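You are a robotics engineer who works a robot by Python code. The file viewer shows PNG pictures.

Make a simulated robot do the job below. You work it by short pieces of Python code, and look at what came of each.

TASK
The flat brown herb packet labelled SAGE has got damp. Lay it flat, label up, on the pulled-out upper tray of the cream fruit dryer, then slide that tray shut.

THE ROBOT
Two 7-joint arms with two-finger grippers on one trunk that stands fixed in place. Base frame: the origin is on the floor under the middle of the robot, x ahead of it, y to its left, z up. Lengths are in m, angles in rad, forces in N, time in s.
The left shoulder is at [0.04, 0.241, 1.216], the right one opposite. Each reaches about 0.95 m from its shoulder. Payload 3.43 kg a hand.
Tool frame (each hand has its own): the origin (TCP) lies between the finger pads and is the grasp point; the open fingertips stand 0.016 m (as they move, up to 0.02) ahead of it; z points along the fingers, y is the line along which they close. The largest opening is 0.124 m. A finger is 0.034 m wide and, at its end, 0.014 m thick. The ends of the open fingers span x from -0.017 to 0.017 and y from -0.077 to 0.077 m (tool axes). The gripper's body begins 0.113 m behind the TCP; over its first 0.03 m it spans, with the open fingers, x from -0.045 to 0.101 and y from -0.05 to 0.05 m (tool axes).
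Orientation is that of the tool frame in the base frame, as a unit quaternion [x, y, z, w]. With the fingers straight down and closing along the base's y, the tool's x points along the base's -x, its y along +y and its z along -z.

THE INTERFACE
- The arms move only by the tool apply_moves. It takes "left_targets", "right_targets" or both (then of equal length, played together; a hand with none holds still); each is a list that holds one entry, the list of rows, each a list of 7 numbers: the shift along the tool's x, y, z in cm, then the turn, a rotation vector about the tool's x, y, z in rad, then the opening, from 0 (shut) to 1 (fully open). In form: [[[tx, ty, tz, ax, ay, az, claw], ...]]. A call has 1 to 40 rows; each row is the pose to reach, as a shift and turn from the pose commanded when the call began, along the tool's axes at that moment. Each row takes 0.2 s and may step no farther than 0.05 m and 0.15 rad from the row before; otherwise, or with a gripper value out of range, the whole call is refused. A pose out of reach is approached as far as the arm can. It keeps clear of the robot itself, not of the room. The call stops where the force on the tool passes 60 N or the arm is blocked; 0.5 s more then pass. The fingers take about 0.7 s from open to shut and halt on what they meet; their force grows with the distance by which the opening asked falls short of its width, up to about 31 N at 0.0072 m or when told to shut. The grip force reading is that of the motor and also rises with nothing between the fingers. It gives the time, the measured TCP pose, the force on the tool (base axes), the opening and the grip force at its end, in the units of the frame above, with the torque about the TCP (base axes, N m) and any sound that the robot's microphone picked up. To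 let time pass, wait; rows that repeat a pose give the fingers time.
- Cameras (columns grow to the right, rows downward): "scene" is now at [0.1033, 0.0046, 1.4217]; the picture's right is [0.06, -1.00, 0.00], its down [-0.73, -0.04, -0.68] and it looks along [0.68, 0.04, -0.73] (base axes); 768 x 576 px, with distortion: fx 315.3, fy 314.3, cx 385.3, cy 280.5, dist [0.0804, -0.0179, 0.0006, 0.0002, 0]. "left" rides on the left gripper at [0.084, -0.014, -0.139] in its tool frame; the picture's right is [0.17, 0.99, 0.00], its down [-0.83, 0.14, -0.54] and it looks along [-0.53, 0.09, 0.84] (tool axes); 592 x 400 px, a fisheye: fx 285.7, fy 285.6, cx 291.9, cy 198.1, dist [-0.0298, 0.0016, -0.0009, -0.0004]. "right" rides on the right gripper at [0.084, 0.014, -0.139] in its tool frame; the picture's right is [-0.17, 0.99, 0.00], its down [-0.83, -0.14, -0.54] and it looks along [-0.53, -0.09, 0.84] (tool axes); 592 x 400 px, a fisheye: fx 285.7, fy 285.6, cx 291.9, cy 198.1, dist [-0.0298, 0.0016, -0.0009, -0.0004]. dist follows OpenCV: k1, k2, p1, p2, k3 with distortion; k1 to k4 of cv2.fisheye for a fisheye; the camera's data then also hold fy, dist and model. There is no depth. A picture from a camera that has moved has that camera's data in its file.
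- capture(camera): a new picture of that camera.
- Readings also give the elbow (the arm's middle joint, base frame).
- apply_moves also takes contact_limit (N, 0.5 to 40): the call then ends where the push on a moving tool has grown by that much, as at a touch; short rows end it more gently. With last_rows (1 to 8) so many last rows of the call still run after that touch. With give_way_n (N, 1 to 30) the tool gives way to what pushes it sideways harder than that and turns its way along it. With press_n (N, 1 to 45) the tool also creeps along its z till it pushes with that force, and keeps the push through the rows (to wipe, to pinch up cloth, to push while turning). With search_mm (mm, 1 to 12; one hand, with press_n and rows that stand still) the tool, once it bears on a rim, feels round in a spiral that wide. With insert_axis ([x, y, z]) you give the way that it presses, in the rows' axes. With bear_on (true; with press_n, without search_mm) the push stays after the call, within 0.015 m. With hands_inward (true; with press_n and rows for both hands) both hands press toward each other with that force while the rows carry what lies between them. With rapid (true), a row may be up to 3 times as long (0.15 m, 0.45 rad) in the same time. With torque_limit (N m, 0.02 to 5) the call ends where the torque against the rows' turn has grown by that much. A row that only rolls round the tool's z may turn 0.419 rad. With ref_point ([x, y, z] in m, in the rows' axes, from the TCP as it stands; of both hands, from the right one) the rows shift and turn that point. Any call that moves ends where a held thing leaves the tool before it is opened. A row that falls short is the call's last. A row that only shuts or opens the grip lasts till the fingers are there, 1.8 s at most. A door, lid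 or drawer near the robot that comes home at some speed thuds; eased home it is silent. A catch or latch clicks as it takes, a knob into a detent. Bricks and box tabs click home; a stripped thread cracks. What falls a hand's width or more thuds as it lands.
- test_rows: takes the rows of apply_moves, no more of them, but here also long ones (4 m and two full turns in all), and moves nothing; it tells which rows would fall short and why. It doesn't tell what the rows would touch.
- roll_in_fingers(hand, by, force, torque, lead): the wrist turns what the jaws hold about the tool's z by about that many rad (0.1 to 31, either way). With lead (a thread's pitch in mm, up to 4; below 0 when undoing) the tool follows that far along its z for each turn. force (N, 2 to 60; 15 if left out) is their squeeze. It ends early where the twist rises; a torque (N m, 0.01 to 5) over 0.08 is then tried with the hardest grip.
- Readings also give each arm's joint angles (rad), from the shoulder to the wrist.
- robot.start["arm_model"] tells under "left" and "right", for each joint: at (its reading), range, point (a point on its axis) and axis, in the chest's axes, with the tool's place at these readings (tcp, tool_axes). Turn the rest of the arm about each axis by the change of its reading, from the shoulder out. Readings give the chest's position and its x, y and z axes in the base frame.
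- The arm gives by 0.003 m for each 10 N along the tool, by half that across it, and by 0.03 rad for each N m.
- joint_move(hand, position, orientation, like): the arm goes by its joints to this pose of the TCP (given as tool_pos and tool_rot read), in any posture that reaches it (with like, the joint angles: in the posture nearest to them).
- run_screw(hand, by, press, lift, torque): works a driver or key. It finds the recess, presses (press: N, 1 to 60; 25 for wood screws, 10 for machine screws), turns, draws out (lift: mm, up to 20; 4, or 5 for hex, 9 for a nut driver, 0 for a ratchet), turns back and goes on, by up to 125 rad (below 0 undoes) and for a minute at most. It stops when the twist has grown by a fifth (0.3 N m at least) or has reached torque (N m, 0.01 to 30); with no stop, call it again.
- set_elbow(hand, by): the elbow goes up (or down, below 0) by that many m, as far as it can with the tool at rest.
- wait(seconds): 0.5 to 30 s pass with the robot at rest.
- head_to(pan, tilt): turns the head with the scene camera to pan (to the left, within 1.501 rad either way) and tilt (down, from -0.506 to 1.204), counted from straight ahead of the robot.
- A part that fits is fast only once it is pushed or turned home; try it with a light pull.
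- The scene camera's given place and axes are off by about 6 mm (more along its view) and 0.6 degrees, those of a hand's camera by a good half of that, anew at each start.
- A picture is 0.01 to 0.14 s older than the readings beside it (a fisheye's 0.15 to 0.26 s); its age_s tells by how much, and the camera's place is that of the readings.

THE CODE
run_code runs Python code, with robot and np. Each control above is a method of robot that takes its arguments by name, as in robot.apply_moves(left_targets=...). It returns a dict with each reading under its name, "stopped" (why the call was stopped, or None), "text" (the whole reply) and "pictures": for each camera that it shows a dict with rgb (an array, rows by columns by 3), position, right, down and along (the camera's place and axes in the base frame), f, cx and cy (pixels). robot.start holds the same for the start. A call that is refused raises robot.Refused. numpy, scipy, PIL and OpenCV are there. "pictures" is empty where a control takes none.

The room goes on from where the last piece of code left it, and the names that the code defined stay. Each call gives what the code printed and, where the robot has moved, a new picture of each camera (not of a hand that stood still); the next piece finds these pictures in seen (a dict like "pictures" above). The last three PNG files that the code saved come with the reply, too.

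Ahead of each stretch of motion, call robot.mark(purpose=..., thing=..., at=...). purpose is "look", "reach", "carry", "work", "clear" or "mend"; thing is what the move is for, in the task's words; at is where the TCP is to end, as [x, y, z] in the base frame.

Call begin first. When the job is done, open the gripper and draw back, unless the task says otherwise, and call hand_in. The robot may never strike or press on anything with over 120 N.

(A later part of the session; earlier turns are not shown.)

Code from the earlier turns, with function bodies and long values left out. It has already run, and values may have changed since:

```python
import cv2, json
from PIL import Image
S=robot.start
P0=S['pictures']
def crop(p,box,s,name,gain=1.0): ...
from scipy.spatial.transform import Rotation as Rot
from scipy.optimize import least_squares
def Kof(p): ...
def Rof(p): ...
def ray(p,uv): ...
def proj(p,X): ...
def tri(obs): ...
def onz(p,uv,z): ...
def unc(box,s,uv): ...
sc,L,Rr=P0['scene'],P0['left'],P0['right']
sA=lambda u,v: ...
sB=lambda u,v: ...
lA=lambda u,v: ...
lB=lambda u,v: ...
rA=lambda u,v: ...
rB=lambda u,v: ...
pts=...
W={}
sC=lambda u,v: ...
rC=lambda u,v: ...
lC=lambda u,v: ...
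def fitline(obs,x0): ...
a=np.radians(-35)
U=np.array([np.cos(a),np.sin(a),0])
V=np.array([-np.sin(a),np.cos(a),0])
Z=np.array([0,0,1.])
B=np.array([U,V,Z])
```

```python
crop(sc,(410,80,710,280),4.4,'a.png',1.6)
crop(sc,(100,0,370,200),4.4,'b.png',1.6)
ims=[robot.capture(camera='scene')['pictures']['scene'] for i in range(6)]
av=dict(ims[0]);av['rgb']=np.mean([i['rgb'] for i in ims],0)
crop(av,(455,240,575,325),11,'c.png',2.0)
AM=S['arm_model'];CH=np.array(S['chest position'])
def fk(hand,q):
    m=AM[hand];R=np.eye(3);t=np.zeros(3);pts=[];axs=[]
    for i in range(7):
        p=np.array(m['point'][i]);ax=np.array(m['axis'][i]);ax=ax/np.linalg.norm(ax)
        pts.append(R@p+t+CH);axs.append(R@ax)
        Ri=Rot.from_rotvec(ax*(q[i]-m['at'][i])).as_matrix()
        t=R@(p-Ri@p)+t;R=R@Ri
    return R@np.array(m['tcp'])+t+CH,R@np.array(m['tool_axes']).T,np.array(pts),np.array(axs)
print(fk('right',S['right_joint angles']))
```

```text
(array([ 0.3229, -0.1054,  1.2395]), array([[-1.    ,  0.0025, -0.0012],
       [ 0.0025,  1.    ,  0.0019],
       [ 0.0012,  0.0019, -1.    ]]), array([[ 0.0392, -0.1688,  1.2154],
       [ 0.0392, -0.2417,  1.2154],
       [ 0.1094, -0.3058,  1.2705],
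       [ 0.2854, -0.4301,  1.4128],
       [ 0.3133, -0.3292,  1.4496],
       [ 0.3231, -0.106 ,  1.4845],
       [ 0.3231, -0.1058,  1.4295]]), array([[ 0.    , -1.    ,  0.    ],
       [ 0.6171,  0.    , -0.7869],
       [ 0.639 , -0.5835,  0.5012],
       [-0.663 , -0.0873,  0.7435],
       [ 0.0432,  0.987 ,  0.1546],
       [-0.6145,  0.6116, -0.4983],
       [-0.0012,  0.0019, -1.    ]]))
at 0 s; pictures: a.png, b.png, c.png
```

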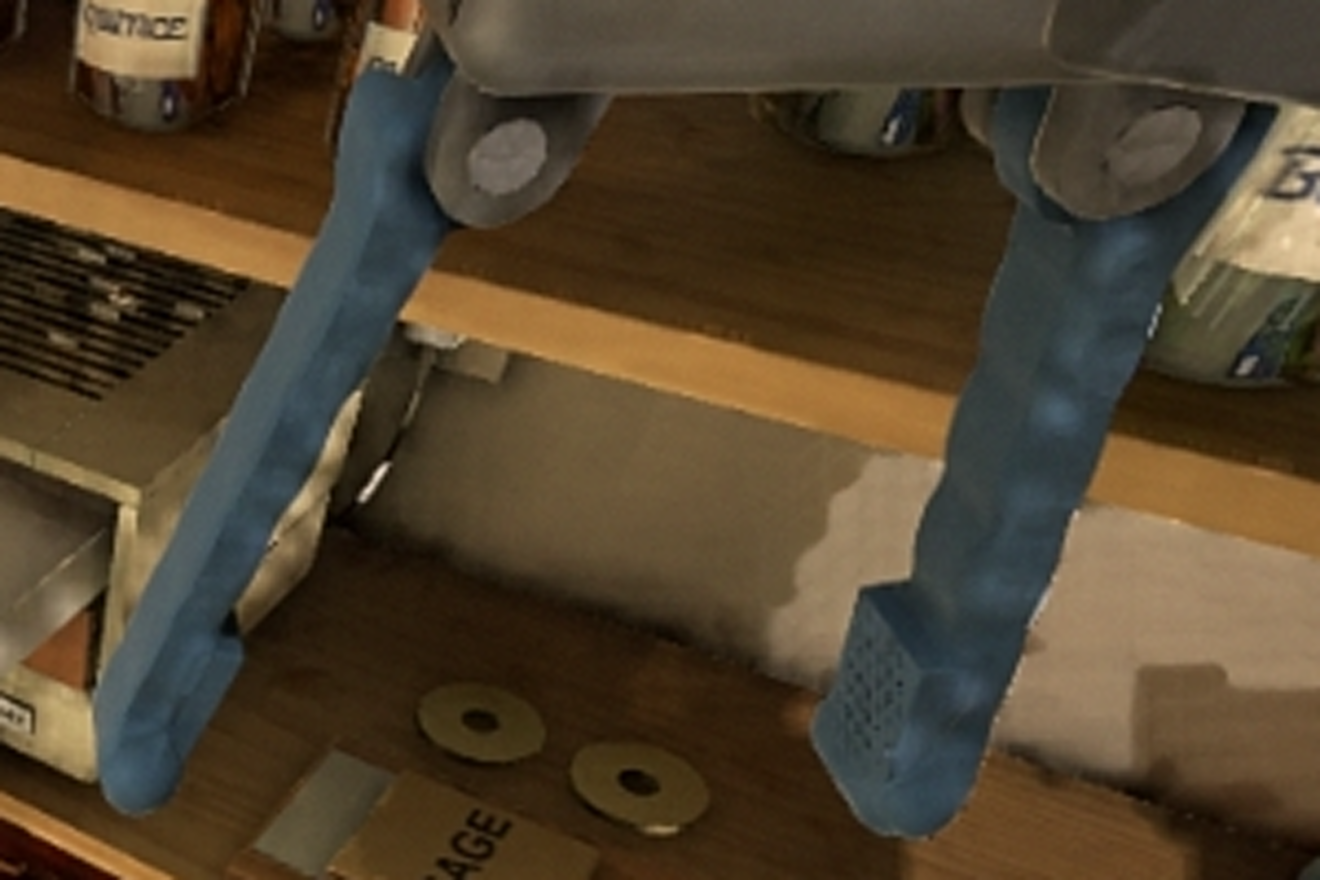

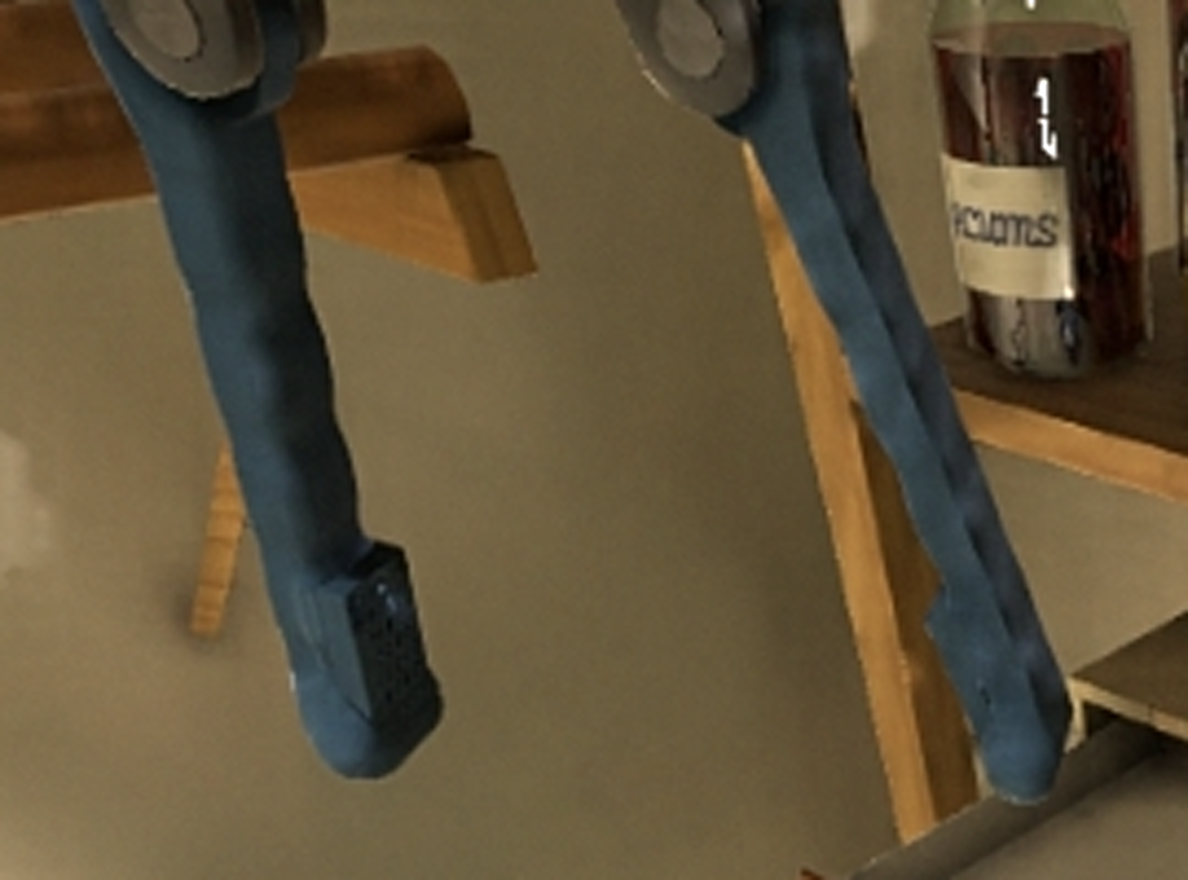

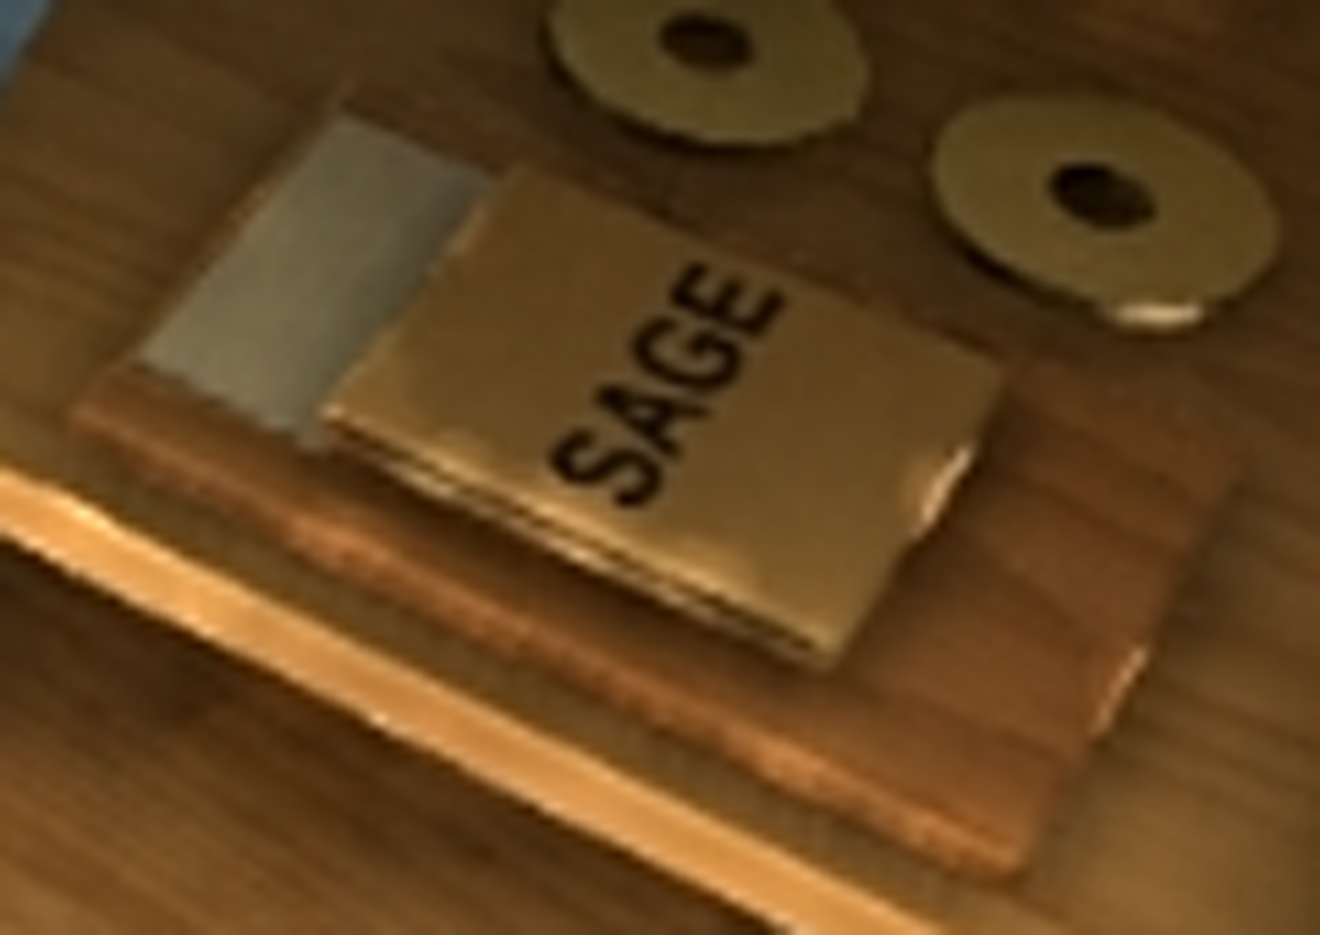

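```python
a=np.radians(-34.6);U=np.array([np.cos(a),np.sin(a),0]);V=np.array([-np.sin(a),np.cos(a),0]);B=np.array([U,V,Z])
def sw(u,v,z): return B.T@np.array([u,v,z])
for k in W: print(k,B@W[k])
def Rtool(opt,tilt,pitch=0,yaw=0):
    x=V*(1 if opt=='A' else -1);z=-Z;R=np.c_[x,np.cross(z,x),z]
    return Rot.from_rotvec(Z*np.radians(yaw)).as_matrix()@Rot.from_rotvec(-V*np.radians(pitch)).as_matrix()@Rot.from_rotvec(U*np.radians(tilt)).as_matrix()@R
print(B@Rtool('B',20),B@Rtool('B',0,30))
def ik(hand,p,R,q0,ez=None,w=0.003):
    rg=np.array(AM[hand]['range']);q0=np.clip(q0,rg[:,0]+1e-3,rg[:,1]-1e-3)
    def f(q):
        P,Rm,pts,_=fk(hand,q)
        r=[P-p,0.3*Rot.from_matrix(Rm@R.T).as_rotvec(),w*(q-q0)]
        if ez is not None:r.append([0.3*(pts[3][2]-ez)])
        return np.concatenate(r)
    r=least_squares(f,q0,bounds=(rg[:,0],rg[:,1]));return r.x,np.linalg.norm(r.fun[:6])
q0=np.array(S['right_joint angles'])
for opt in 'AB':
  for tilt in (10,20,30):
    for name,p,ez in (('pre',sw(.5,.12,.93),1.12),('grasp',sw(.69,.15,.875),1.1),('tray',sw(.52,.47,1.02),1.2)):
        q,e=ik('right',p,Rtool(opt,tilt),q0,ez,0.001);pts_=fk('right',q)[2]
        print(opt,tilt,name,q.round(2),round(e,4),'elbow',B@pts_[3],'wrist',B@pts_[5],'ax6',(B@fk('right',q)[3][5]).round(2))
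```

```text
ringL [0.8308 0.1834 0.8534]
ringR [0.8362 0.0896 0.8493]
flapfar [0.7418 0.2373 0.8622]
flapnear [0.6412 0.238  0.8612]
bodyFR [0.7427 0.087  0.8677]
bodyNR [0.649  0.0878 0.8658]
bodyFL [0.7344 0.1952 0.8728]
bodyNL [0.6379 0.196  0.8729]
boardNR [0.6277 0.0405 0.8554]
boardNL [0.6277 0.2445 0.849 ]
lindenFL [ 0.7588 -0.0144  0.8627]
trayTL [0.4274 0.6108 1.0318]
trayTR [0.4266 0.3483 1.0383]
trayBR [0.4235 0.3479 0.9923]
dryTL [0.6244 0.6105 1.0592]
dryTR [0.6306 0.3378 1.0524]
dryBR [0.6307 0.3354 0.8602]
hL [0.3942 0.5031 1.0126]
hR [0.395  0.4476 1.013 ]
hbaseL [0.4206 0.5077 1.0105]
hbaseR [0.4206 0.4454 1.0128]
[[ 0.     -1.     -0.    ]
 [-0.9397 -0.      0.342 ]
 [-0.342   0.     -0.9397]] [[-0.    -0.866  0.5  ]
 [-1.    -0.    -0.   ]
 [ 0.    -0.5   -0.866]]
A 10 pre [ 1.15  0.86 -1.18  2.04 -2.43  1.91 -0.48] 0.0 elbow [ 0.5164 -0.2523  1.12  ] wrist [0.5    0.0775 1.1713] ax6 [-0.77  0.48 -0.42]
A 10 grasp [ 1.14  0.65 -1.09  1.26 -2.45  1.81 -1.02] 0.0 elbow [ 0.5185 -0.1789  1.1001] wrist [0.6899 0.1075 1.1163] ax6 [-0.45  0.81 -0.36]
A 10 tray [ 1.5  -0.29 -0.86  0.43 -2.86  1.97 -0.99] 0.003 elbow [0.3816 0.1235 1.2098] wrist [0.5182 0.4242 1.2604] ax6 [-0.47  0.8  -0.36]
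A 20 pre [ 1.09  0.98 -1.15  2.12 -2.32  1.63 -0.38] 0.0 elbow [ 0.5041 -0.2954  1.12  ] wrist [0.5    0.0362 1.1602] ax6 [-0.8   0.48 -0.36]
A 20 grasp [ 1.11  0.76 -1.11  1.35 -2.22  1.56 -0.94] 0.0 elbow [ 0.516 -0.219  1.1  ] wrist [0.69   0.0662 1.1052] ax6 [-0.51  0.83 -0.23]
A 20 tray [ 1.5  -0.03 -1.27  0.84 -2.29  1.68 -0.64] 0.0 elbow [0.4468 0.0641 1.2001] wrist [0.52   0.3862 1.2502] ax6 [-0.69  0.66 -0.29]
A 30 pre [ 0.99  1.09 -1.12  2.18 -2.23  1.34 -0.32] 0.0 elbow [ 0.4869 -0.3356  1.12  ] wrist [ 0.5    -0.0025  1.1422] ax6 [-0.82  0.49 -0.3 ]
A 30 grasp [ 1.07  0.85 -1.13  1.41 -2.    1.3  -0.91] 0.0 elbow [ 0.5099 -0.2537  1.1   ] wrist [0.69   0.0275 1.0872] ax6 [-0.53  0.84 -0.09]
A 30 tray [ 1.52  0.13 -1.41  1.09 -2.06  1.36 -0.41] 0.0 elbow [0.4814 0.0172 1.2   ] wrist [0.52   0.3475 1.2322] ax6 [-0.79  0.55 -0.26]
B 10 pre [ 1.82  0.83 -2.07  2.16 -2.11  1.23 -3.  ] 0.0445 elbow [ 0.5286 -0.2349  1.2681] wrist [0.458  0.0707 1.1529] ax6 [-0.82  0.06 -0.57]
B 10 grasp [ 1.93  0.56 -2.56  1.67 -1.82  0.61 -3.  ] 0.0962 elbow [ 0.5252 -0.1506  1.3042] wrist [0.5912 0.0852 1.0767] ax6 [-0.71  0.13 -0.69]
B 10 tray [ 1.87  0.05 -2.02  1.3  -1.73  1.1  -3.  ] 0.1046 elbow [0.4547 0.034  1.3123] wrist [0.4366 0.3553 1.2224] ax6 [-0.76  0.22 -0.61]
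B 20 pre [ 1.75  0.96 -2.01  2.21 -2.18  1.1  -3.  ] 0.0357 elbow [ 0.5211 -0.2801  1.2444] wrist [0.4653 0.034  1.145 ] ax6 [-0.82  0.14 -0.55]
B 20 grasp [ 1.9   0.68 -2.5   1.69 -1.86  0.49 -3.  ] 0.084 elbow [ 0.5299 -0.1901  1.2866] wrist [0.6014 0.0542 1.0701] ax6 [-0.73  0.21 -0.65]
B 20 tray [ 1.83  0.12 -1.97  1.33 -1.77  1.   -3.  ] 0.0766 elbow [0.4718 0.0152 1.2986] wrist [0.4546 0.3391 1.2184] ax6 [-0.78  0.25 -0.57]
B 30 pre [ 1.66  1.09 -1.96  2.25 -2.22  0.93 -3.  ] 0.0284 elbow [ 0.5075 -0.321   1.2214] wrist [ 0.4715 -0.0016  1.1301] ax6 [-0.83  0.21 -0.52]
B 30 grasp [ 1.85  0.78 -2.45  1.7  -1.88  0.34 -3.  ] 0.0747 elbow [ 0.5303 -0.2247  1.2665] wrist [0.6092 0.0234 1.0571] ax6 [-0.74  0.29 -0.61]
B 30 tray [ 1.77  0.19 -1.9   1.36 -1.82  0.89 -3.  ] 0.0517 elbow [ 0.4889 -0.0062  1.2791] wrist [0.473  0.3201 1.2093] ax6 [-0.8   0.28 -0.53]
at 0 s; pictures: none, as the robot has not moved
```

```python
robot.mark(purpose='look',thing='herb packet labelled SAGE and the shelf above it',at=list(S['right_tool_pos']))
r=robot.head_to(pan=-0.55,tilt=0.5)
print(r['text'])
sc1=robot.capture(camera='scene')['pictures']['scene']
crop(sc1,(0,0,768,576),1.8,'a.png',1.4)
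```

```text
time: 1.4
left_tool_pos: [0.3939, 0.1363, 1.2769]
left_tool_rot: [-0.002, 1.0, 0.0, 0.0]
left_force: [-0.6, -1.6, -0.4]
left_wrist_torque: [-0.02, -0.02, 0.0]
left_width: 0.1241
left_grip_force: 0.2
left_joint angles: [2.283, 0.635, -1.569, 1.824, -1.728, 2.288, -2.697]
left_elbow: [0.2777, 0.4329, 1.4209]
right_tool_pos: [0.3229, -0.1046, 1.2392]
right_tool_rot: [0.0, 1.0, 0.001, 0.0]
right_force: [0.6, 0.3, 1.0]
right_wrist_torque: [0.03, 0.01, 0.0]
right_width: 0.1239
right_grip_force: 0.0
right_joint angles: [2.236, 0.623, -1.463, 2.061, -1.59, 2.138, -2.351]
right_elbow: [0.2843, -0.4338, 1.4117]
chest position: [-0.0008, -0.0004, 1.2154]
chest axes: [[1.0, 0.0, 0.0], [0.0, 1.0, 0.0], [0.0, 0.0, 1.0]]
head pan, tilt: [-0.548, 0.501]
at 1 s; pictures: scene, a.png
```

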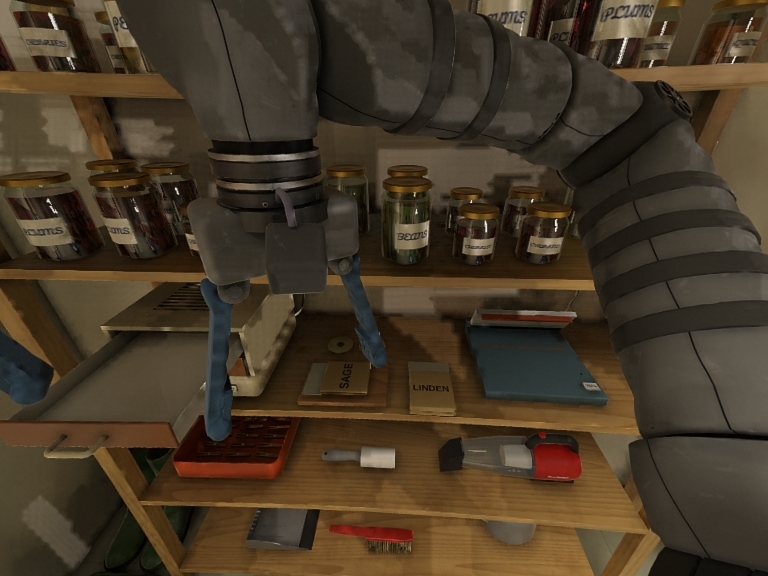

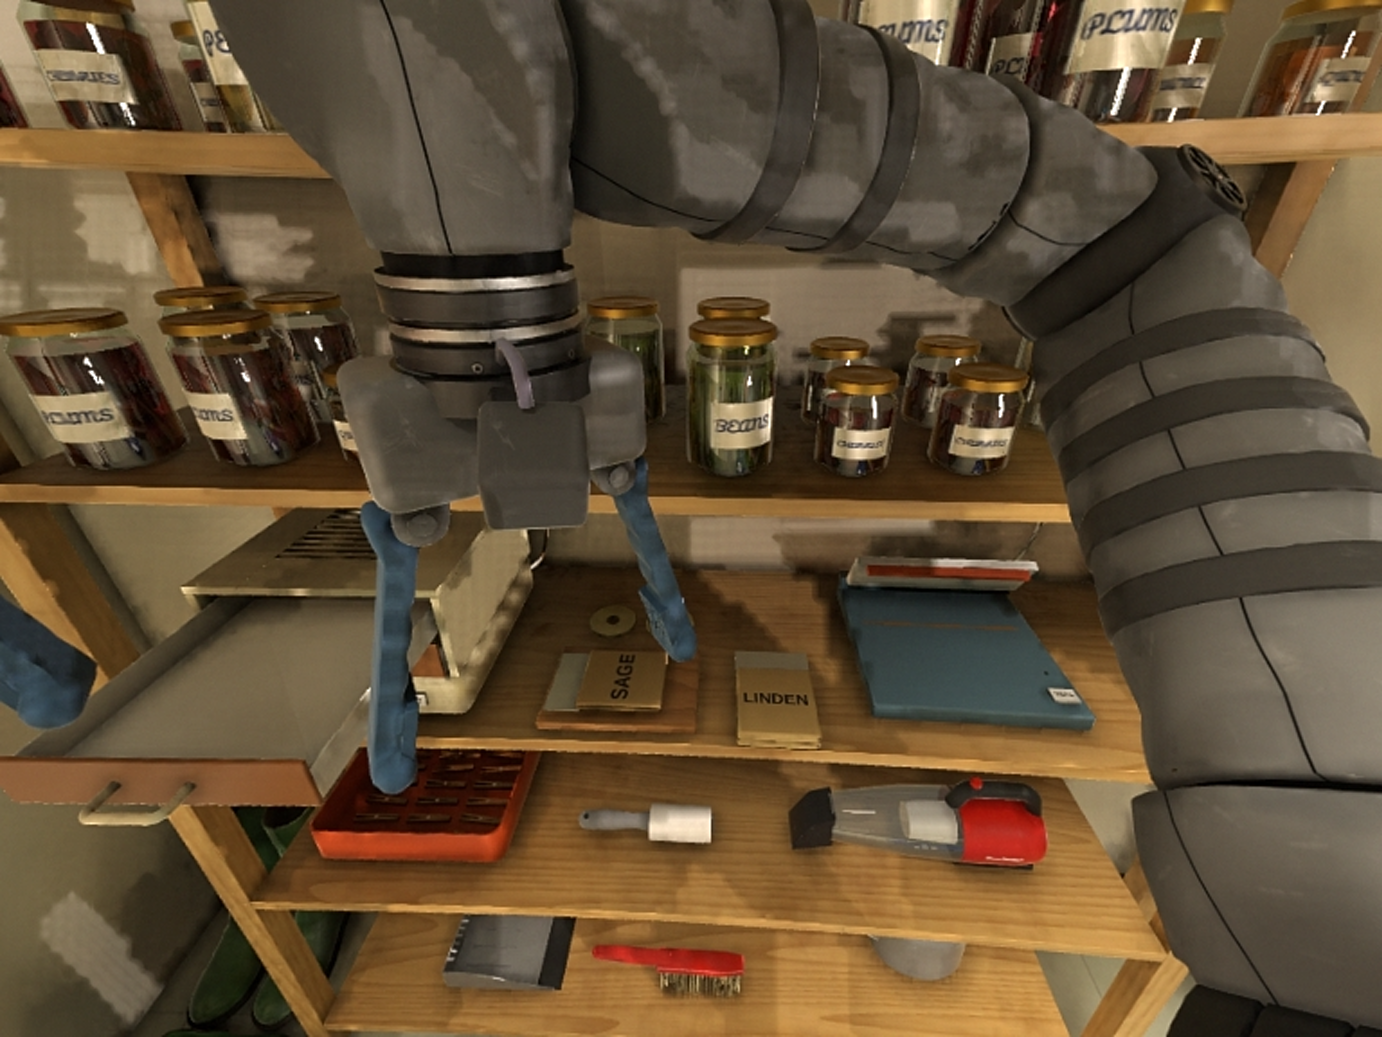

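```python
def spheres(hand,q):
    P,R,p,ax=fk(hand,q);out=[]
    sg=1 if hand=='right' else -1
    ua=ax[2]*sg; fa=ax[4]*sg
    for t,rr in ((0.1,.068),(.16,.068),(.22,.066),(.28,.058),(.33,.048)): out.append(('ua',p[1]+ua*t,rr))
    for t in (-.02,.02): out.append(('el',p[3]+ax[3]*t,.045))
    for t,rr in ((.28,.045),(.22,.048),(.16,.05),(.11,.052),(.06,.052)): out.append(('fa',p[5]-fa*t,rr))
    out.append(('wr',p[5],.06))
    out.append(('wr6',p[5]+ax[5]*sg*.03,.05));out.append(('wr6b',p[5]-ax[5]*sg*.03,.05))
    out.append(('fl',P-R[:,2]*.18,.042))
    for y in(-.035,.035): out.append(('gb',P-R[:,2]*.14+R[:,1]*y,.04))
    out.append(('cam',P-R[:,2]*.145+R[:,0]*.08,.032))
    return out
def overlay(p,hand,q,name,s=1.8):
    im=cv2.resize(np.clip(p['rgb']*1.4,0,255).astype(np.uint8),None,fx=s,fy=s,interpolation=cv2.INTER_CUBIC)
    for n,c,rr in spheres(hand,q):
        d=c-p['position'];D=np.linalg.norm(d);d/=D;e1=np.cross(d,Z);e1/=np.linalg.norm(e1);e2=np.cross(d,e1)
        th=np.linspace(0,2*np.pi,40);r2=D*np.tan(np.arcsin(rr/D))
        uv=proj(p,c+r2*(np.outer(np.cos(th),e1)+np.outer(np.sin(th),e2)))
        cv2.polylines(im,[(uv*s).astype(np.int32)],True,(0,255,0),1)
    Image.fromarray(im).save(name)
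overlay(sc1,'right',q0,'a.png')
print(sc1['position'])
s1=lambda u,v:unc((0,0),1.8,(u,v))
for n,uv,z in (('up edge top',(700,498),1.19),('up edge bot',(700,516),1.168),('beans base front',(732,476),1.19),('cherry',(970,473),1.19),('shelf edge',(700,746),.843),('shelf edge r',(1100,768),.843),('scale',(875,712),.865),('scale top',(855,560),.95)):
    print(n,B@onz(sc1,s1(*uv),z))
```

```text
[ 0.102  -0.0501  1.4511]
up edge top [0.6041 0.0381 1.19  ]
up edge bot [0.6069 0.0381 1.168 ]
beans base front [0.6558 0.0066 1.19  ]
cherry [ 0.6759 -0.2421  1.19  ]
shelf edge [0.5968 0.0361 0.843 ]
shelf edge r [ 0.6033 -0.4351  0.843 ]
scale [ 0.6444 -0.1851  0.865 ]
scale top [ 0.8635 -0.1921  0.95  ]
at 1 s; pictures: a.png
```

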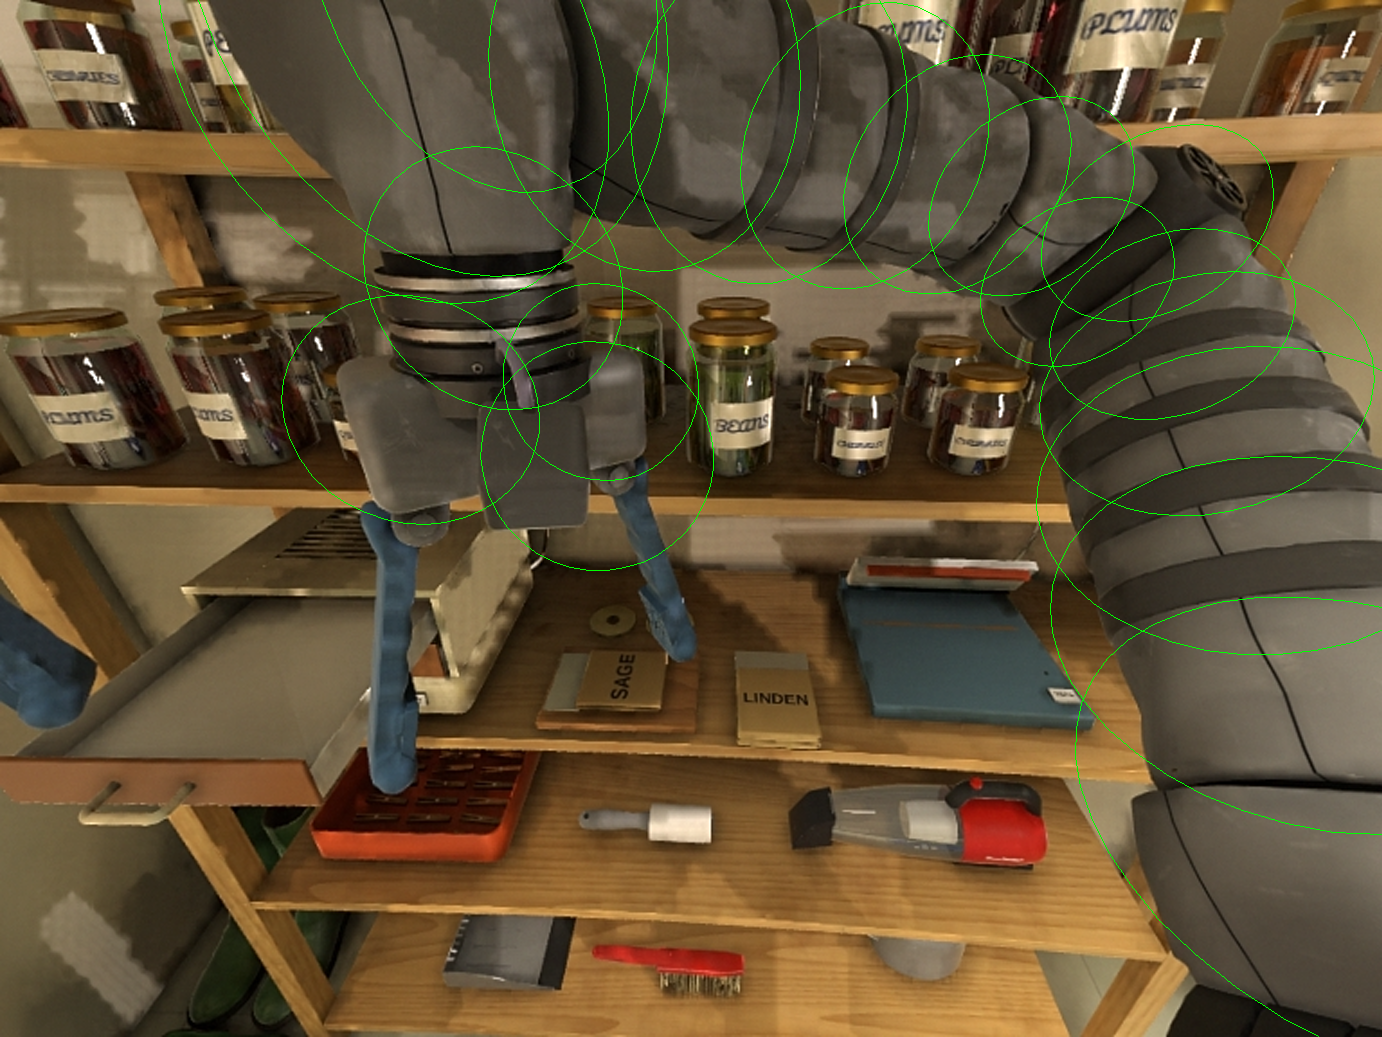

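```python
BOX={'upper':((.603,-.7,1.166),(1,.72,1.192)),'jars':((.645,-.7,1.19),(1,.7,1.38)),'top':((.603,-.7,1.48),(1,.72,1.7)),
'shelf':((.6,-.7,.82),(1,.72,.845)),'dryer':((.622,.333,.84),(.93,.615,1.06)),'tray':((.42,.345,.988),(.63,.613,1.038)),
'scale':((.64,-.47,.84),(.92,-.18,.88)),'linden':((.6,-.125,.84),(.77,-.005,.87)),'post':((.59,.66,0),(.65,.74,1.8))}
def clear(hand,q,other=None,skip=()):
    best={}
    for n,c,rr in spheres(hand,q):
        s=B@c
        for k,(lo,hi) in BOX.items():
            if k in skip: continue
            d=np.linalg.norm(np.maximum(0,np.maximum(np.array(lo)-s,s-np.array(hi))))-rr
            if d<best.get(k,(9,))[0]:best[k]=(round(float(d),3),n)
        if other is not None:
            oh='left' if hand=='right' else 'right'
            P,R,_,_=fk(oh,other)
            for n2,c2,r2 in spheres(oh,other)+[('tip',P+R[:,1]*y-R[:,2]*zz,.025) for y in(-.065,.065) for zz in (0,.06)]:
                d=np.linalg.norm(c-c2)-rr-r2
                if d<best.get('other',(9,))[0]:best['other']=(round(float(d),3),n+'-'+n2)
    return sorted([(v[0],k,v[1]) for k,v in best.items()])[:3]
qL=np.array(S['left_joint angles'])
RG=Rtool('A',40)
for name,p,R in (('pre',sw(.49,.12,.925),RG),('over',sw(.69,.15,.905),RG),('grasp',sw(.69,.15,.88),RG),('overtray',sw(.52,.46,1.08),Rtool('A',40,0,-20)),('tray',sw(.525,.47,1.02),Rtool('A',40,0,-20))):
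    for ez in (1.2,1.12,1.05,.98):
        q,e=ik('right',p,R,np.array([1,1,-1.1,2,-2.2,1.3,-.3]),ez,.001)
        print(name,ez,q.round(2),round(e,4),(B@fk('right',q)[2][3]).round(3),clear('right',q,qL))
qpre,e=ik('right',sw(.49,.12,.925),RG,np.array([1,1,-1.1,2,-2.2,1.3,-.3]),1.02,.001)
for s in np.linspace(0,1,11):
    q=q0+(qpre-q0)*s;print(round(s,1),(B@fk('right',q)[0]).round(3),(B@fk('right',q)[2][3]).round(3),clear('right',q,qL))
def rows_from(p0,R0,poses):
    return [[*map(float,100*R0.T@(p-p0)),*map(float,Rot.from_matrix(R0.T@R).as_rotvec()),float(g)] for p,R,g in poses]
p0=np.array(S['right_tool_pos']);R0=Rot.from_quat(S['right_tool_rot']).as_matrix()
t=robot.test_rows(right_targets=[rows_from(p0,R0,[(sw(.49,.12,.925),RG,1),(sw(.69,.15,.905),RG,1)])]);print(t)
```

```text
pre 1.2 [ 1.53  1.21 -1.86  2.23 -2.07  0.73 -0.05] 0.0 [ 0.488 -0.36   1.2  ] [(0.044, 'upper', 'fa'), (0.087, 'jars', 'fa'), (0.142, 'linden', 'gb')]
pre 1.12 [ 0.87  1.18 -1.09  2.23 -2.17  1.03 -0.25] 0.0 [ 0.467 -0.371  1.12 ] [(0.049, 'upper', 'wr6b'), (0.097, 'jars', 'wr6b'), (0.142, 'linden', 'gb')]
pre 1.05 [ 0.49  1.04 -0.63  2.23 -2.3   1.3  -0.43] 0.0 [ 0.441 -0.362  1.05 ] [(0.052, 'upper', 'wr6b'), (0.1, 'jars', 'wr6b'), (0.142, 'linden', 'gb')]
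pre 0.98 [ 0.31  0.82 -0.33  2.23 -2.48  1.6  -0.65] 0.0 [ 0.405 -0.332  0.98 ] [(0.056, 'upper', 'wr6b'), (0.104, 'jars', 'wr6b'), (0.142, 'linden', 'gb')]
over 1.2 [ 1.54  0.96 -1.88  1.47 -1.26  0.76 -0.95] 0.0 [ 0.523 -0.276  1.2  ] [(-0.043, 'upper', 'fa'), (0.0, 'jars', 'fa'), (0.116, 'linden', 'gb')]
over 1.12 [ 1.11  0.95 -1.22  1.47 -1.72  1.07 -0.92] 0.0 [ 0.507 -0.286  1.12 ] [(0.013, 'upper', 'wr'), (0.037, 'jars', 'wr'), (0.116, 'linden', 'gb')]
over 1.05 [ 0.81  0.82 -0.71  1.47 -2.09  1.38 -1.02] 0.0 [ 0.485 -0.268  1.05 ] [(0.013, 'upper', 'wr'), (0.037, 'jars', 'wr'), (0.116, 'linden', 'gb')]
over 0.98 [ 0.64  0.56 -0.24  1.47 -2.56  1.78 -1.28] 0.0 [ 0.45  -0.211  0.98 ] [(0.013, 'upper', 'wr'), (0.037, 'jars', 'wr'), (0.098, 'linden', 'fa')]
grasp 1.2 [ 1.56  0.93 -1.97  1.44 -1.15  0.68 -1.01] 0.0 [ 0.526 -0.267  1.2  ] [(-0.037, 'upper', 'fa'), (0.009, 'jars', 'fa'), (0.094, 'linden', 'gb')]
grasp 1.12 [ 1.12  0.95 -1.31  1.44 -1.66  0.98 -0.94] 0.0 [ 0.508 -0.283  1.12 ] [(0.022, 'upper', 'fa'), (0.055, 'jars', 'fa'), (0.094, 'linden', 'gb')]
grasp 1.05 [ 0.81  0.83 -0.78  1.44 -2.03  1.29 -1.02] 0.0 [ 0.484 -0.27   1.05 ] [(0.038, 'upper', 'wr'), (0.062, 'jars', 'wr'), (0.094, 'linden', 'gb')]
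grasp 0.98 [ 0.62  0.59 -0.3   1.44 -2.48  1.67 -1.25] 0.0 [ 0.448 -0.221  0.98 ] [(0.038, 'upper', 'wr'), (0.062, 'jars', 'wr'), (0.092, 'linden', 'fa')]
overtray 1.2 [ 1.51  0.23 -1.33  1.41 -2.44  1.4   0.18] 0.0 [ 0.499 -0.014  1.2  ] [(0.041, 'upper', 'gb'), (0.081, 'jars', 'fa'), (0.094, 'other', 'wr6-tip')]
overtray 1.12 [ 1.26  0.11 -0.93  1.41 -2.85  1.72 -0.13] 0.0 [0.47  0.012 1.12 ] [(0.041, 'upper', 'gb'), (0.083, 'jars', 'gb'), (0.097, 'other', 'wr6-tip')]
overtray 1.05 [ 1.23  0.11 -0.9   1.42 -2.86  1.72 -0.15] 0.0063 [0.468 0.01  1.111] [(0.039, 'upper', 'gb'), (0.081, 'jars', 'gb'), (0.099, 'other', 'wr6-tip')]
overtray 0.98 [ 1.21  0.12 -0.89  1.43 -2.86  1.71 -0.16] 0.0128 [0.468 0.007 1.103] [(0.037, 'upper', 'gb'), (0.08, 'jars', 'gb'), (0.1, 'tray', 'gb')]
tray 1.2 [ 1.52  0.22 -1.52  1.36 -2.34  1.18  0.31] 0.0 [ 0.497 -0.011  1.2  ] [(0.039, 'upper', 'fa'), (0.049, 'tray', 'gb'), (0.076, 'dryer', 'gb')]
tray 1.12 [ 1.27  0.16 -1.13  1.36 -2.69  1.47  0.04] 0.0 [ 0.478 -0.     1.12 ] [(0.045, 'upper', 'gb'), (0.049, 'tray', 'gb'), (0.076, 'dryer', 'gb')]
tray 1.05 [ 1.16  0.1  -0.95  1.37 -2.86  1.59 -0.11] 0.0034 [0.459 0.009 1.084] [(0.045, 'upper', 'gb'), (0.047, 'tray', 'gb'), (0.074, 'dryer', 'gb')]
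tray 0.98 [ 1.13  0.11 -0.92  1.38 -2.86  1.58 -0.13] 0.0098 [0.457 0.005 1.077] [(0.043, 'tray', 'gb'), (0.046, 'upper', 'gb'), (0.07, 'dryer', 'gb')]
0.0 [0.326 0.097 1.24 ] [ 0.479 -0.192  1.413] [(0.091, 'top', 'fa'), (0.098, 'other', 'gb-tip'), (0.112, 'jars', 'el')]
0.1 [0.339 0.121 1.211] [ 0.506 -0.187  1.364] [(0.087, 'jars', 'el'), (0.087, 'other', 'gb-tip'), (0.089, 'top', 'fa')]
0.2 [0.351 0.142 1.183] [ 0.524 -0.187  1.313] [(0.071, 'jars', 'el'), (0.082, 'upper', 'el'), (0.088, 'other', 'gb-tip')]
0.3 [0.364 0.16  1.156] [ 0.534 -0.193  1.261] [(0.039, 'upper', 'el'), (0.062, 'jars', 'fa'), (0.101, 'other', 'gb-tip')]
0.4 [0.379 0.174 1.127] [ 0.536 -0.205  1.21 ] [(0.022, 'upper', 'el'), (0.056, 'jars', 'fa'), (0.109, 'other', 'cam-tip')]
0.5 [0.396 0.182 1.097] [ 0.531 -0.221  1.163] [(0.014, 'upper', 'fa'), (0.056, 'jars', 'fa'), (0.11, 'other', 'cam-tip')]
0.6 [0.415 0.184 1.066] [ 0.519 -0.242  1.12 ] [(0.026, 'upper', 'fa'), (0.074, 'jars', 'fa'), (0.126, 'other', 'cam-tip')]
0.7 [0.435 0.179 1.032] [ 0.501 -0.266  1.084] [(0.047, 'upper', 'fa'), (0.085, 'jars', 'wr6b'), (0.155, 'other', 'cam-tip')]
0.8 [0.455 0.167 0.997] [ 0.479 -0.294  1.055] [(0.037, 'upper', 'wr6b'), (0.079, 'jars', 'wr6b'), (0.185, 'scale', 'el')]
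0.9 [0.474 0.147 0.96 ] [ 0.454 -0.323  1.033] [(0.038, 'upper', 'wr6b'), (0.085, 'jars', 'wr6b'), (0.18, 'scale', 'fa')]
1.0 [0.49  0.12  0.925] [ 0.427 -0.352  1.02 ] [(0.053, 'upper', 'wr6b'), (0.102, 'jars', 'wr6b'), (0.142, 'linden', 'gb')]
{'stopped': None, 'text': 'every row is in reach', 'every row is in reach': '', 'pictures': {}}
at 1 s; pictures: scene
```

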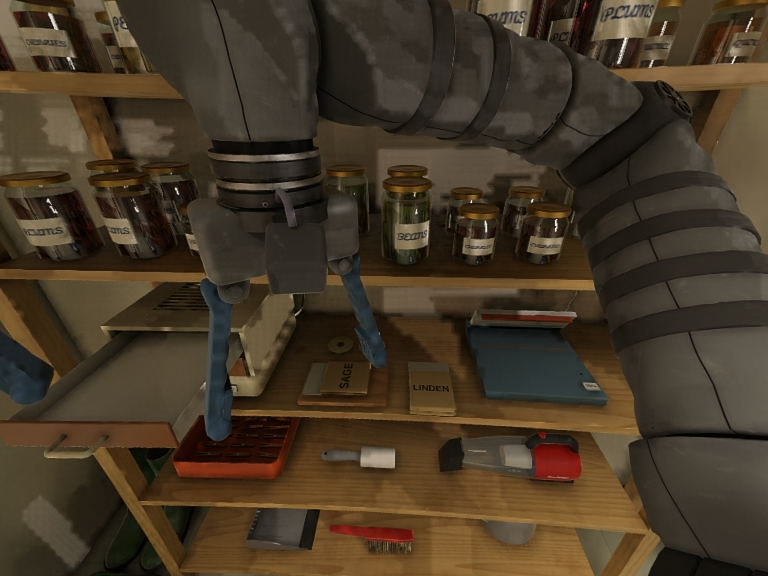

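```python
RG=Rtool('A',45)
for u,v in ((.5,.1),(.5,.05),(.53,.05),(.53,.02),(.48,.02)):
  for ez in (1.08,1.04,1.0):
    qq,e=ik('right',sw(u,v,.915),RG,np.array([1,1,-1.1,2,-2.2,1.3,-.3]),ez,.001)
    m=min((clear('right',q0+(qq-q0)*s,qL)[0],round(s,2)) for s in np.linspace(0,1,21))
    print(u,v,ez,qq.round(2),round(e,4),m)
```

```text
0.5 0.1 1.08 [ 0.41  1.17 -0.65  2.22 -2.12  1.   -0.44] 0.0 ((0.015, 'upper', 'fa'), np.float64(0.5))
0.5 0.1 1.04 [ 0.26  1.06 -0.43  2.22 -2.2   1.16 -0.54] 0.0 ((0.013, 'upper', 'fa'), np.float64(0.45))
0.5 0.1 1.0 [ 0.17  0.94 -0.28  2.22 -2.29  1.33 -0.65] 0.0 ((0.014, 'upper', 'fa'), np.float64(0.45))
0.5 0.05 1.08 [ 0.01  1.21 -0.24  2.25 -2.03  1.03 -0.6 ] 0.0 ((0.014, 'upper', 'fa'), np.float64(0.4))
0.5 0.05 1.04 [-0.04  1.08 -0.11  2.25 -2.11  1.19 -0.69] 0.0 ((0.013, 'upper', 'fa'), np.float64(0.4))
0.5 0.05 1.0 [-0.06  0.95 -0.02  2.25 -2.21  1.37 -0.79] 0.0 ((0.014, 'upper', 'fa'), np.float64(0.4))
0.53 0.05 1.08 [ 0.11  1.21 -0.29  2.16 -1.96  1.04 -0.69] 0.0 ((-0.007, 'upper', 'wr6b'), np.float64(0.75))
0.53 0.05 1.04 [ 0.04  1.08 -0.15  2.16 -2.06  1.21 -0.77] 0.0 ((-0.004, 'upper', 'wr6b'), np.float64(0.75))
0.53 0.05 1.0 [ 0.02  0.94 -0.04  2.16 -2.18  1.39 -0.86] 0.0 ((-0.001, 'upper', 'wr6b'), np.float64(0.75))
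0.53 0.02 1.08 [-0.12  1.2  -0.05  2.17 -1.91  1.07 -0.79] 0.0 ((-0.009, 'upper', 'wr6b'), np.float64(0.7))
0.53 0.02 1.04 [-0.13  1.08  0.03  2.17 -2.02  1.24 -0.86] 0.0 ((-0.007, 'upper', 'wr6b'), np.float64(0.75))
0.53 0.02 1.0 [-0.11  0.94  0.11  2.17 -2.14  1.42 -0.95] 0.0 ((-0.005, 'upper', 'wr6b'), np.float64(0.75))
0.48 0.02 1.08 [-0.3   1.2   0.06  2.32 -2.01  1.04 -0.66] 0.0 ((0.015, 'upper', 'fa'), np.float64(0.35))
0.48 0.02 1.04 [-0.28  1.07  0.11  2.32 -2.1   1.21 -0.75] 0.0 ((0.015, 'upper', 'fa'), np.float64(0.35))
0.48 0.02 1.0 [-0.24  0.93  0.16  2.32 -2.19  1.39 -0.84] 0.0 ((0.017, 'upper', 'fa'), np.float64(0.35))
at 1 s; pictures: none, as the robot has not moved
```

```python
from scipy.spatial.transform import Slerp
def ease(s): return 0.5*s+0.5*(3*s*s-2*s**3)
RG=Rtool('A',42)
def path1(pe,Re,n,lead=1.0):
    sl=Slerp([0,1],Rot.from_matrix([R0,Re]));out=[]
    for i in range(1,n+1):
        s=ease(i/n);a_=B@p0;b_=B@pe
        sv=1-(1-s)**lead
        out.append((sw(a_[0]+(b_[0]-a_[0])*s**1.3,a_[1]+(b_[1]-a_[1])*sv,a_[2]+(b_[2]-a_[2])*s),sl(s).as_matrix(),1))
    return out
def sim(hand,q,poses,other,every=2,skip=()):
    q=np.array(q)
    for i,(p,R,g) in enumerate(poses):
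        q,e=ik(hand,p,R,q,None,.002)
        if i%every==every-1 or i==len(poses)-1:
            f=fk(hand,q);print(i,(B@p).round(3),q.round(2),round(e,3),'el',(B@f[2][3]).round(2),'wr',(B@f[2][5]).round(2),clear(hand,q,other,skip)[:2])
    return q
PA=path1(sw(.5,.10,.915),RG,20,1.5)
qq=sim('right',q0,PA,qL)
sim('right',qq,[(sw(.5+.19*s,.1+.05*s,.915-.01*s),RG,1) for s in np.linspace(.1,1,10)],qL)
```

```text
1 [0.33  0.098 1.218] [ 2.17  0.67 -1.45  2.1  -1.58  2.07 -2.19] 0.0 el [ 0.49 -0.2   1.39] wr [0.34 0.09 1.46] [(0.086, 'top', 'fa'), (0.098, 'other', 'gb-tip')]
3 [0.34  0.098 1.19 ] [ 2.08  0.74 -1.44  2.15 -1.59  1.97 -1.99] 0.0 el [ 0.5  -0.22  1.36] wr [0.37 0.08 1.43] [(0.087, 'jars', 'el'), (0.092, 'top', 'fa')]
5 [0.355 0.098 1.156] [ 1.97  0.84 -1.44  2.2  -1.61  1.85 -1.77] 0.0 el [ 0.51 -0.24  1.32] wr [0.4  0.06 1.39] [(0.079, 'jars', 'el'), (0.095, 'upper', 'el')]
7 [0.374 0.099 1.117] [ 1.85  0.95 -1.45  2.25 -1.64  1.71 -1.54] 0.0 el [ 0.52 -0.28  1.28] wr [0.42 0.04 1.35] [(0.065, 'upper', 'el'), (0.075, 'jars', 'fa')]
9 [0.396 0.099 1.077] [ 1.72  1.06 -1.46  2.28 -1.68  1.54 -1.32] 0.0 el [ 0.51 -0.31  1.25] wr [0.45 0.01 1.3 ] [(0.053, 'upper', 'el'), (0.075, 'jars', 'fa')]
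11 [0.42  0.099 1.037] [ 1.59  1.16 -1.48  2.3  -1.74  1.35 -1.09] 0.0 el [ 0.5  -0.34  1.22] wr [ 0.47 -0.01  1.25] [(0.047, 'upper', 'fa'), (0.081, 'jars', 'fa')]
13 [0.444 0.1   0.999] [ 1.47  1.23 -1.51  2.29 -1.79  1.16 -0.86] 0.0 el [ 0.48 -0.37  1.2 ] wr [ 0.48 -0.03  1.2 ] [(0.043, 'upper', 'wr6b'), (0.084, 'jars', 'wr6b')]
15 [0.466 0.1   0.964] [ 1.37  1.27 -1.53  2.27 -1.86  0.98 -0.62] 0.0 el [ 0.47 -0.38  1.19] wr [ 0.49 -0.05  1.16] [(0.034, 'upper', 'wr6b'), (0.079, 'jars', 'wr6b')]
17 [0.486 0.1   0.936] [ 1.28  1.29 -1.54  2.24 -1.95  0.84 -0.4 ] 0.0 el [ 0.47 -0.39  1.18] wr [ 0.5  -0.06  1.12] [(0.038, 'upper', 'wr6b'), (0.086, 'jars', 'wr6b')]
19 [0.5   0.1   0.915] [ 1.21  1.29 -1.55  2.22 -2.03  0.75 -0.21] 0.0 el [ 0.47 -0.39  1.17] wr [ 0.5  -0.06  1.1 ] [(0.049, 'upper', 'wr6b'), (0.097, 'jars', 'wr6b')]
1 [0.538 0.11  0.913] [ 1.23  1.24 -1.54  2.09 -1.9   0.75 -0.36] 0.0 el [ 0.48 -0.37  1.17] wr [ 0.54 -0.05  1.1 ] [(0.027, 'upper', 'wr6b'), (0.072, 'jars', 'wr6b')]
3 [0.576 0.12  0.911] [ 1.24  1.19 -1.52  1.95 -1.78  0.77 -0.5 ] 0.0 el [ 0.49 -0.36  1.16] wr [ 0.58 -0.04  1.09] [(0.018, 'upper', 'wr'), (0.055, 'jars', 'wr6b')]
5 [0.614 0.13  0.909] [ 1.25  1.13 -1.5   1.8  -1.68  0.8  -0.65] 0.0 el [ 0.49 -0.34  1.16] wr [ 0.61 -0.03  1.09] [(0.006, 'upper', 'fa'), (0.044, 'jars', 'wr')]
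7 [0.652 0.14  0.907] [ 1.25  1.06 -1.48  1.65 -1.59  0.85 -0.79] 0.0 el [ 0.5  -0.32  1.15] wr [ 0.65 -0.02  1.09] [(-0.001, 'upper', 'fa'), (0.036, 'jars', 'fa')]
9 [0.69  0.15  0.905] [ 1.25  0.99 -1.46  1.47 -1.52  0.91 -0.94] 0.0 el [ 0.51 -0.29  1.15] wr [ 0.69 -0.01  1.09] [(-0.004, 'upper', 'fa'), (0.031, 'jars', 'fa')]
at 1 s; pictures: none, as the robot has not moved
```

```python
CMD={'right':(p0.copy(),R0.copy()),'left':(np.array(S['left_tool_pos']),Rot.from_quat(S['left_tool_rot']).as_matrix())}
def show(r,hand='right'):
    oh='left' if hand=='right' else 'right'
    q=np.array(r[hand+'_joint angles']);Rm=Rot.from_quat(r[hand+'_tool_rot']).as_matrix()
    print('stopped',r['stopped'],'t',r['time'],'tcp',B@np.array(r[hand+'_tool_pos']),'cmd',B@CMD[hand][0],'roterr',B@Rot.from_matrix(Rm@CMD[hand][1].T).as_rotvec())
    print('F',B@np.array(r[hand+'_force']),'T',r[hand+'_wrist_torque'],'w',r[hand+'_width'],'grip',r[hand+'_grip_force'],'q',q,'elbow',B@np.array(r[hand+'_elbow']))
    print(clear(hand,q,np.array(r[oh+'_joint angles'])))
    print([l for l in r['text'].split('\n') if not l.startswith(('left_','right_','chest','time','head'))])
def go(hand,poses,**kw):
    r=robot.apply_moves(**{hand+'_targets':[rows_from(*CMD[hand],poses)]},**kw)
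    if r['stopped'] is None: CMD[hand]=(poses[-1][0].copy(),poses[-1][1].copy())
    else: CMD[hand]=(np.array(r[hand+'_tool_pos']),Rot.from_quat(r[hand+'_tool_rot']).as_matrix())
    show(r,hand);return r
print(robot.test_rows(right_targets=[rows_from(*CMD['right'],PA)])['text'])
robot.mark(purpose='reach',thing='herb packet labelled SAGE',at=PA[-1][0].tolist())
r=go('right',PA)
```

```text
every row is in reach
stopped None t 6.0 tcp [0.5012 0.0985 0.9153] cmd [0.5   0.1   0.915] roterr [0.0039 0.0022 0.0044]
F [ 0.7096  0.7325 -0.7   ] T [0.02, -0.03, -0.01] w 0.1239 grip 0.1 q [ 1.197  1.293 -1.532  2.217 -2.016  0.745 -0.227] elbow [ 0.4664 -0.388   1.1693]
[(0.049, 'upper', 'wr6b'), (0.097, 'jars', 'wr6b'), (0.123, 'linden', 'gb')]
["right joints allow a turn about the tool's z of: [3.316, -2.793]"]
at 6 s; pictures: scene, right
```

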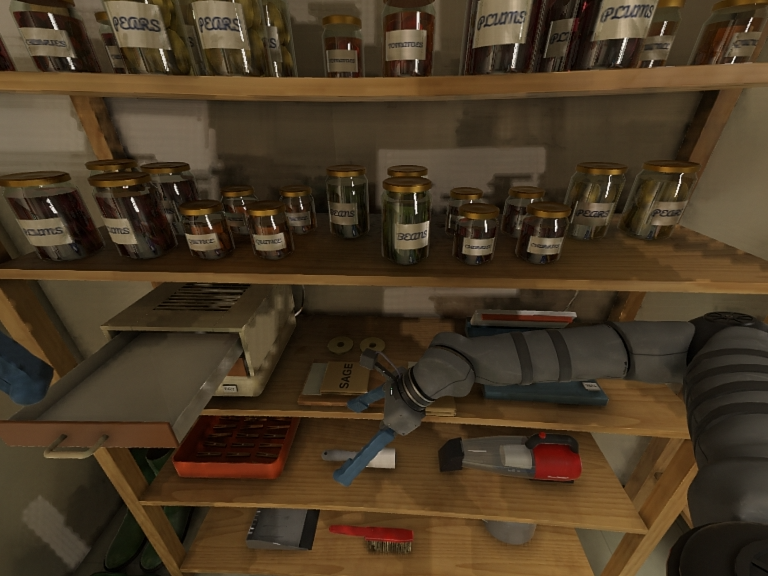

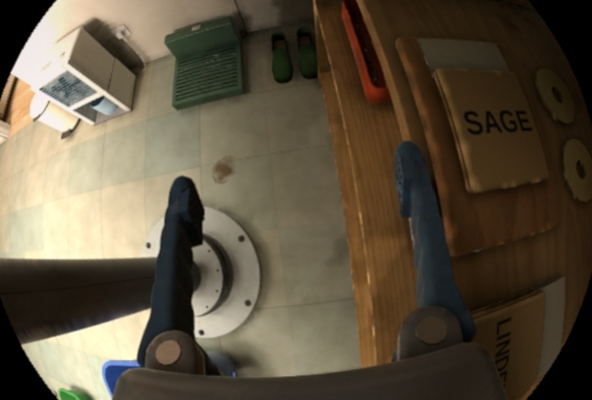

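```python
R2=seen['right'];sc2=seen['scene'];q2=np.array(r['right_joint angles'])
def avg(cam,n=6):
    ims=[robot.capture(camera=cam)['pictures'][cam] for i in range(n)];a_=dict(ims[0]);a_['rgb']=np.mean([i['rgb'] for i in ims],0);return a_
R2=avg('right');sc2=avg('scene')
crop(R2,(380,20,592,270),5,'a.png',2.2)
overlay(sc2,'right',q2,'b.png',4);im=Image.open('b.png').crop((1200,1150,3000,2000));im.save('b.png')
crop(sc2,(0,270,310,480),4.5,'c.png',1.6)
```

```text
at 6 s; pictures: a.png, b.png, c.png
```

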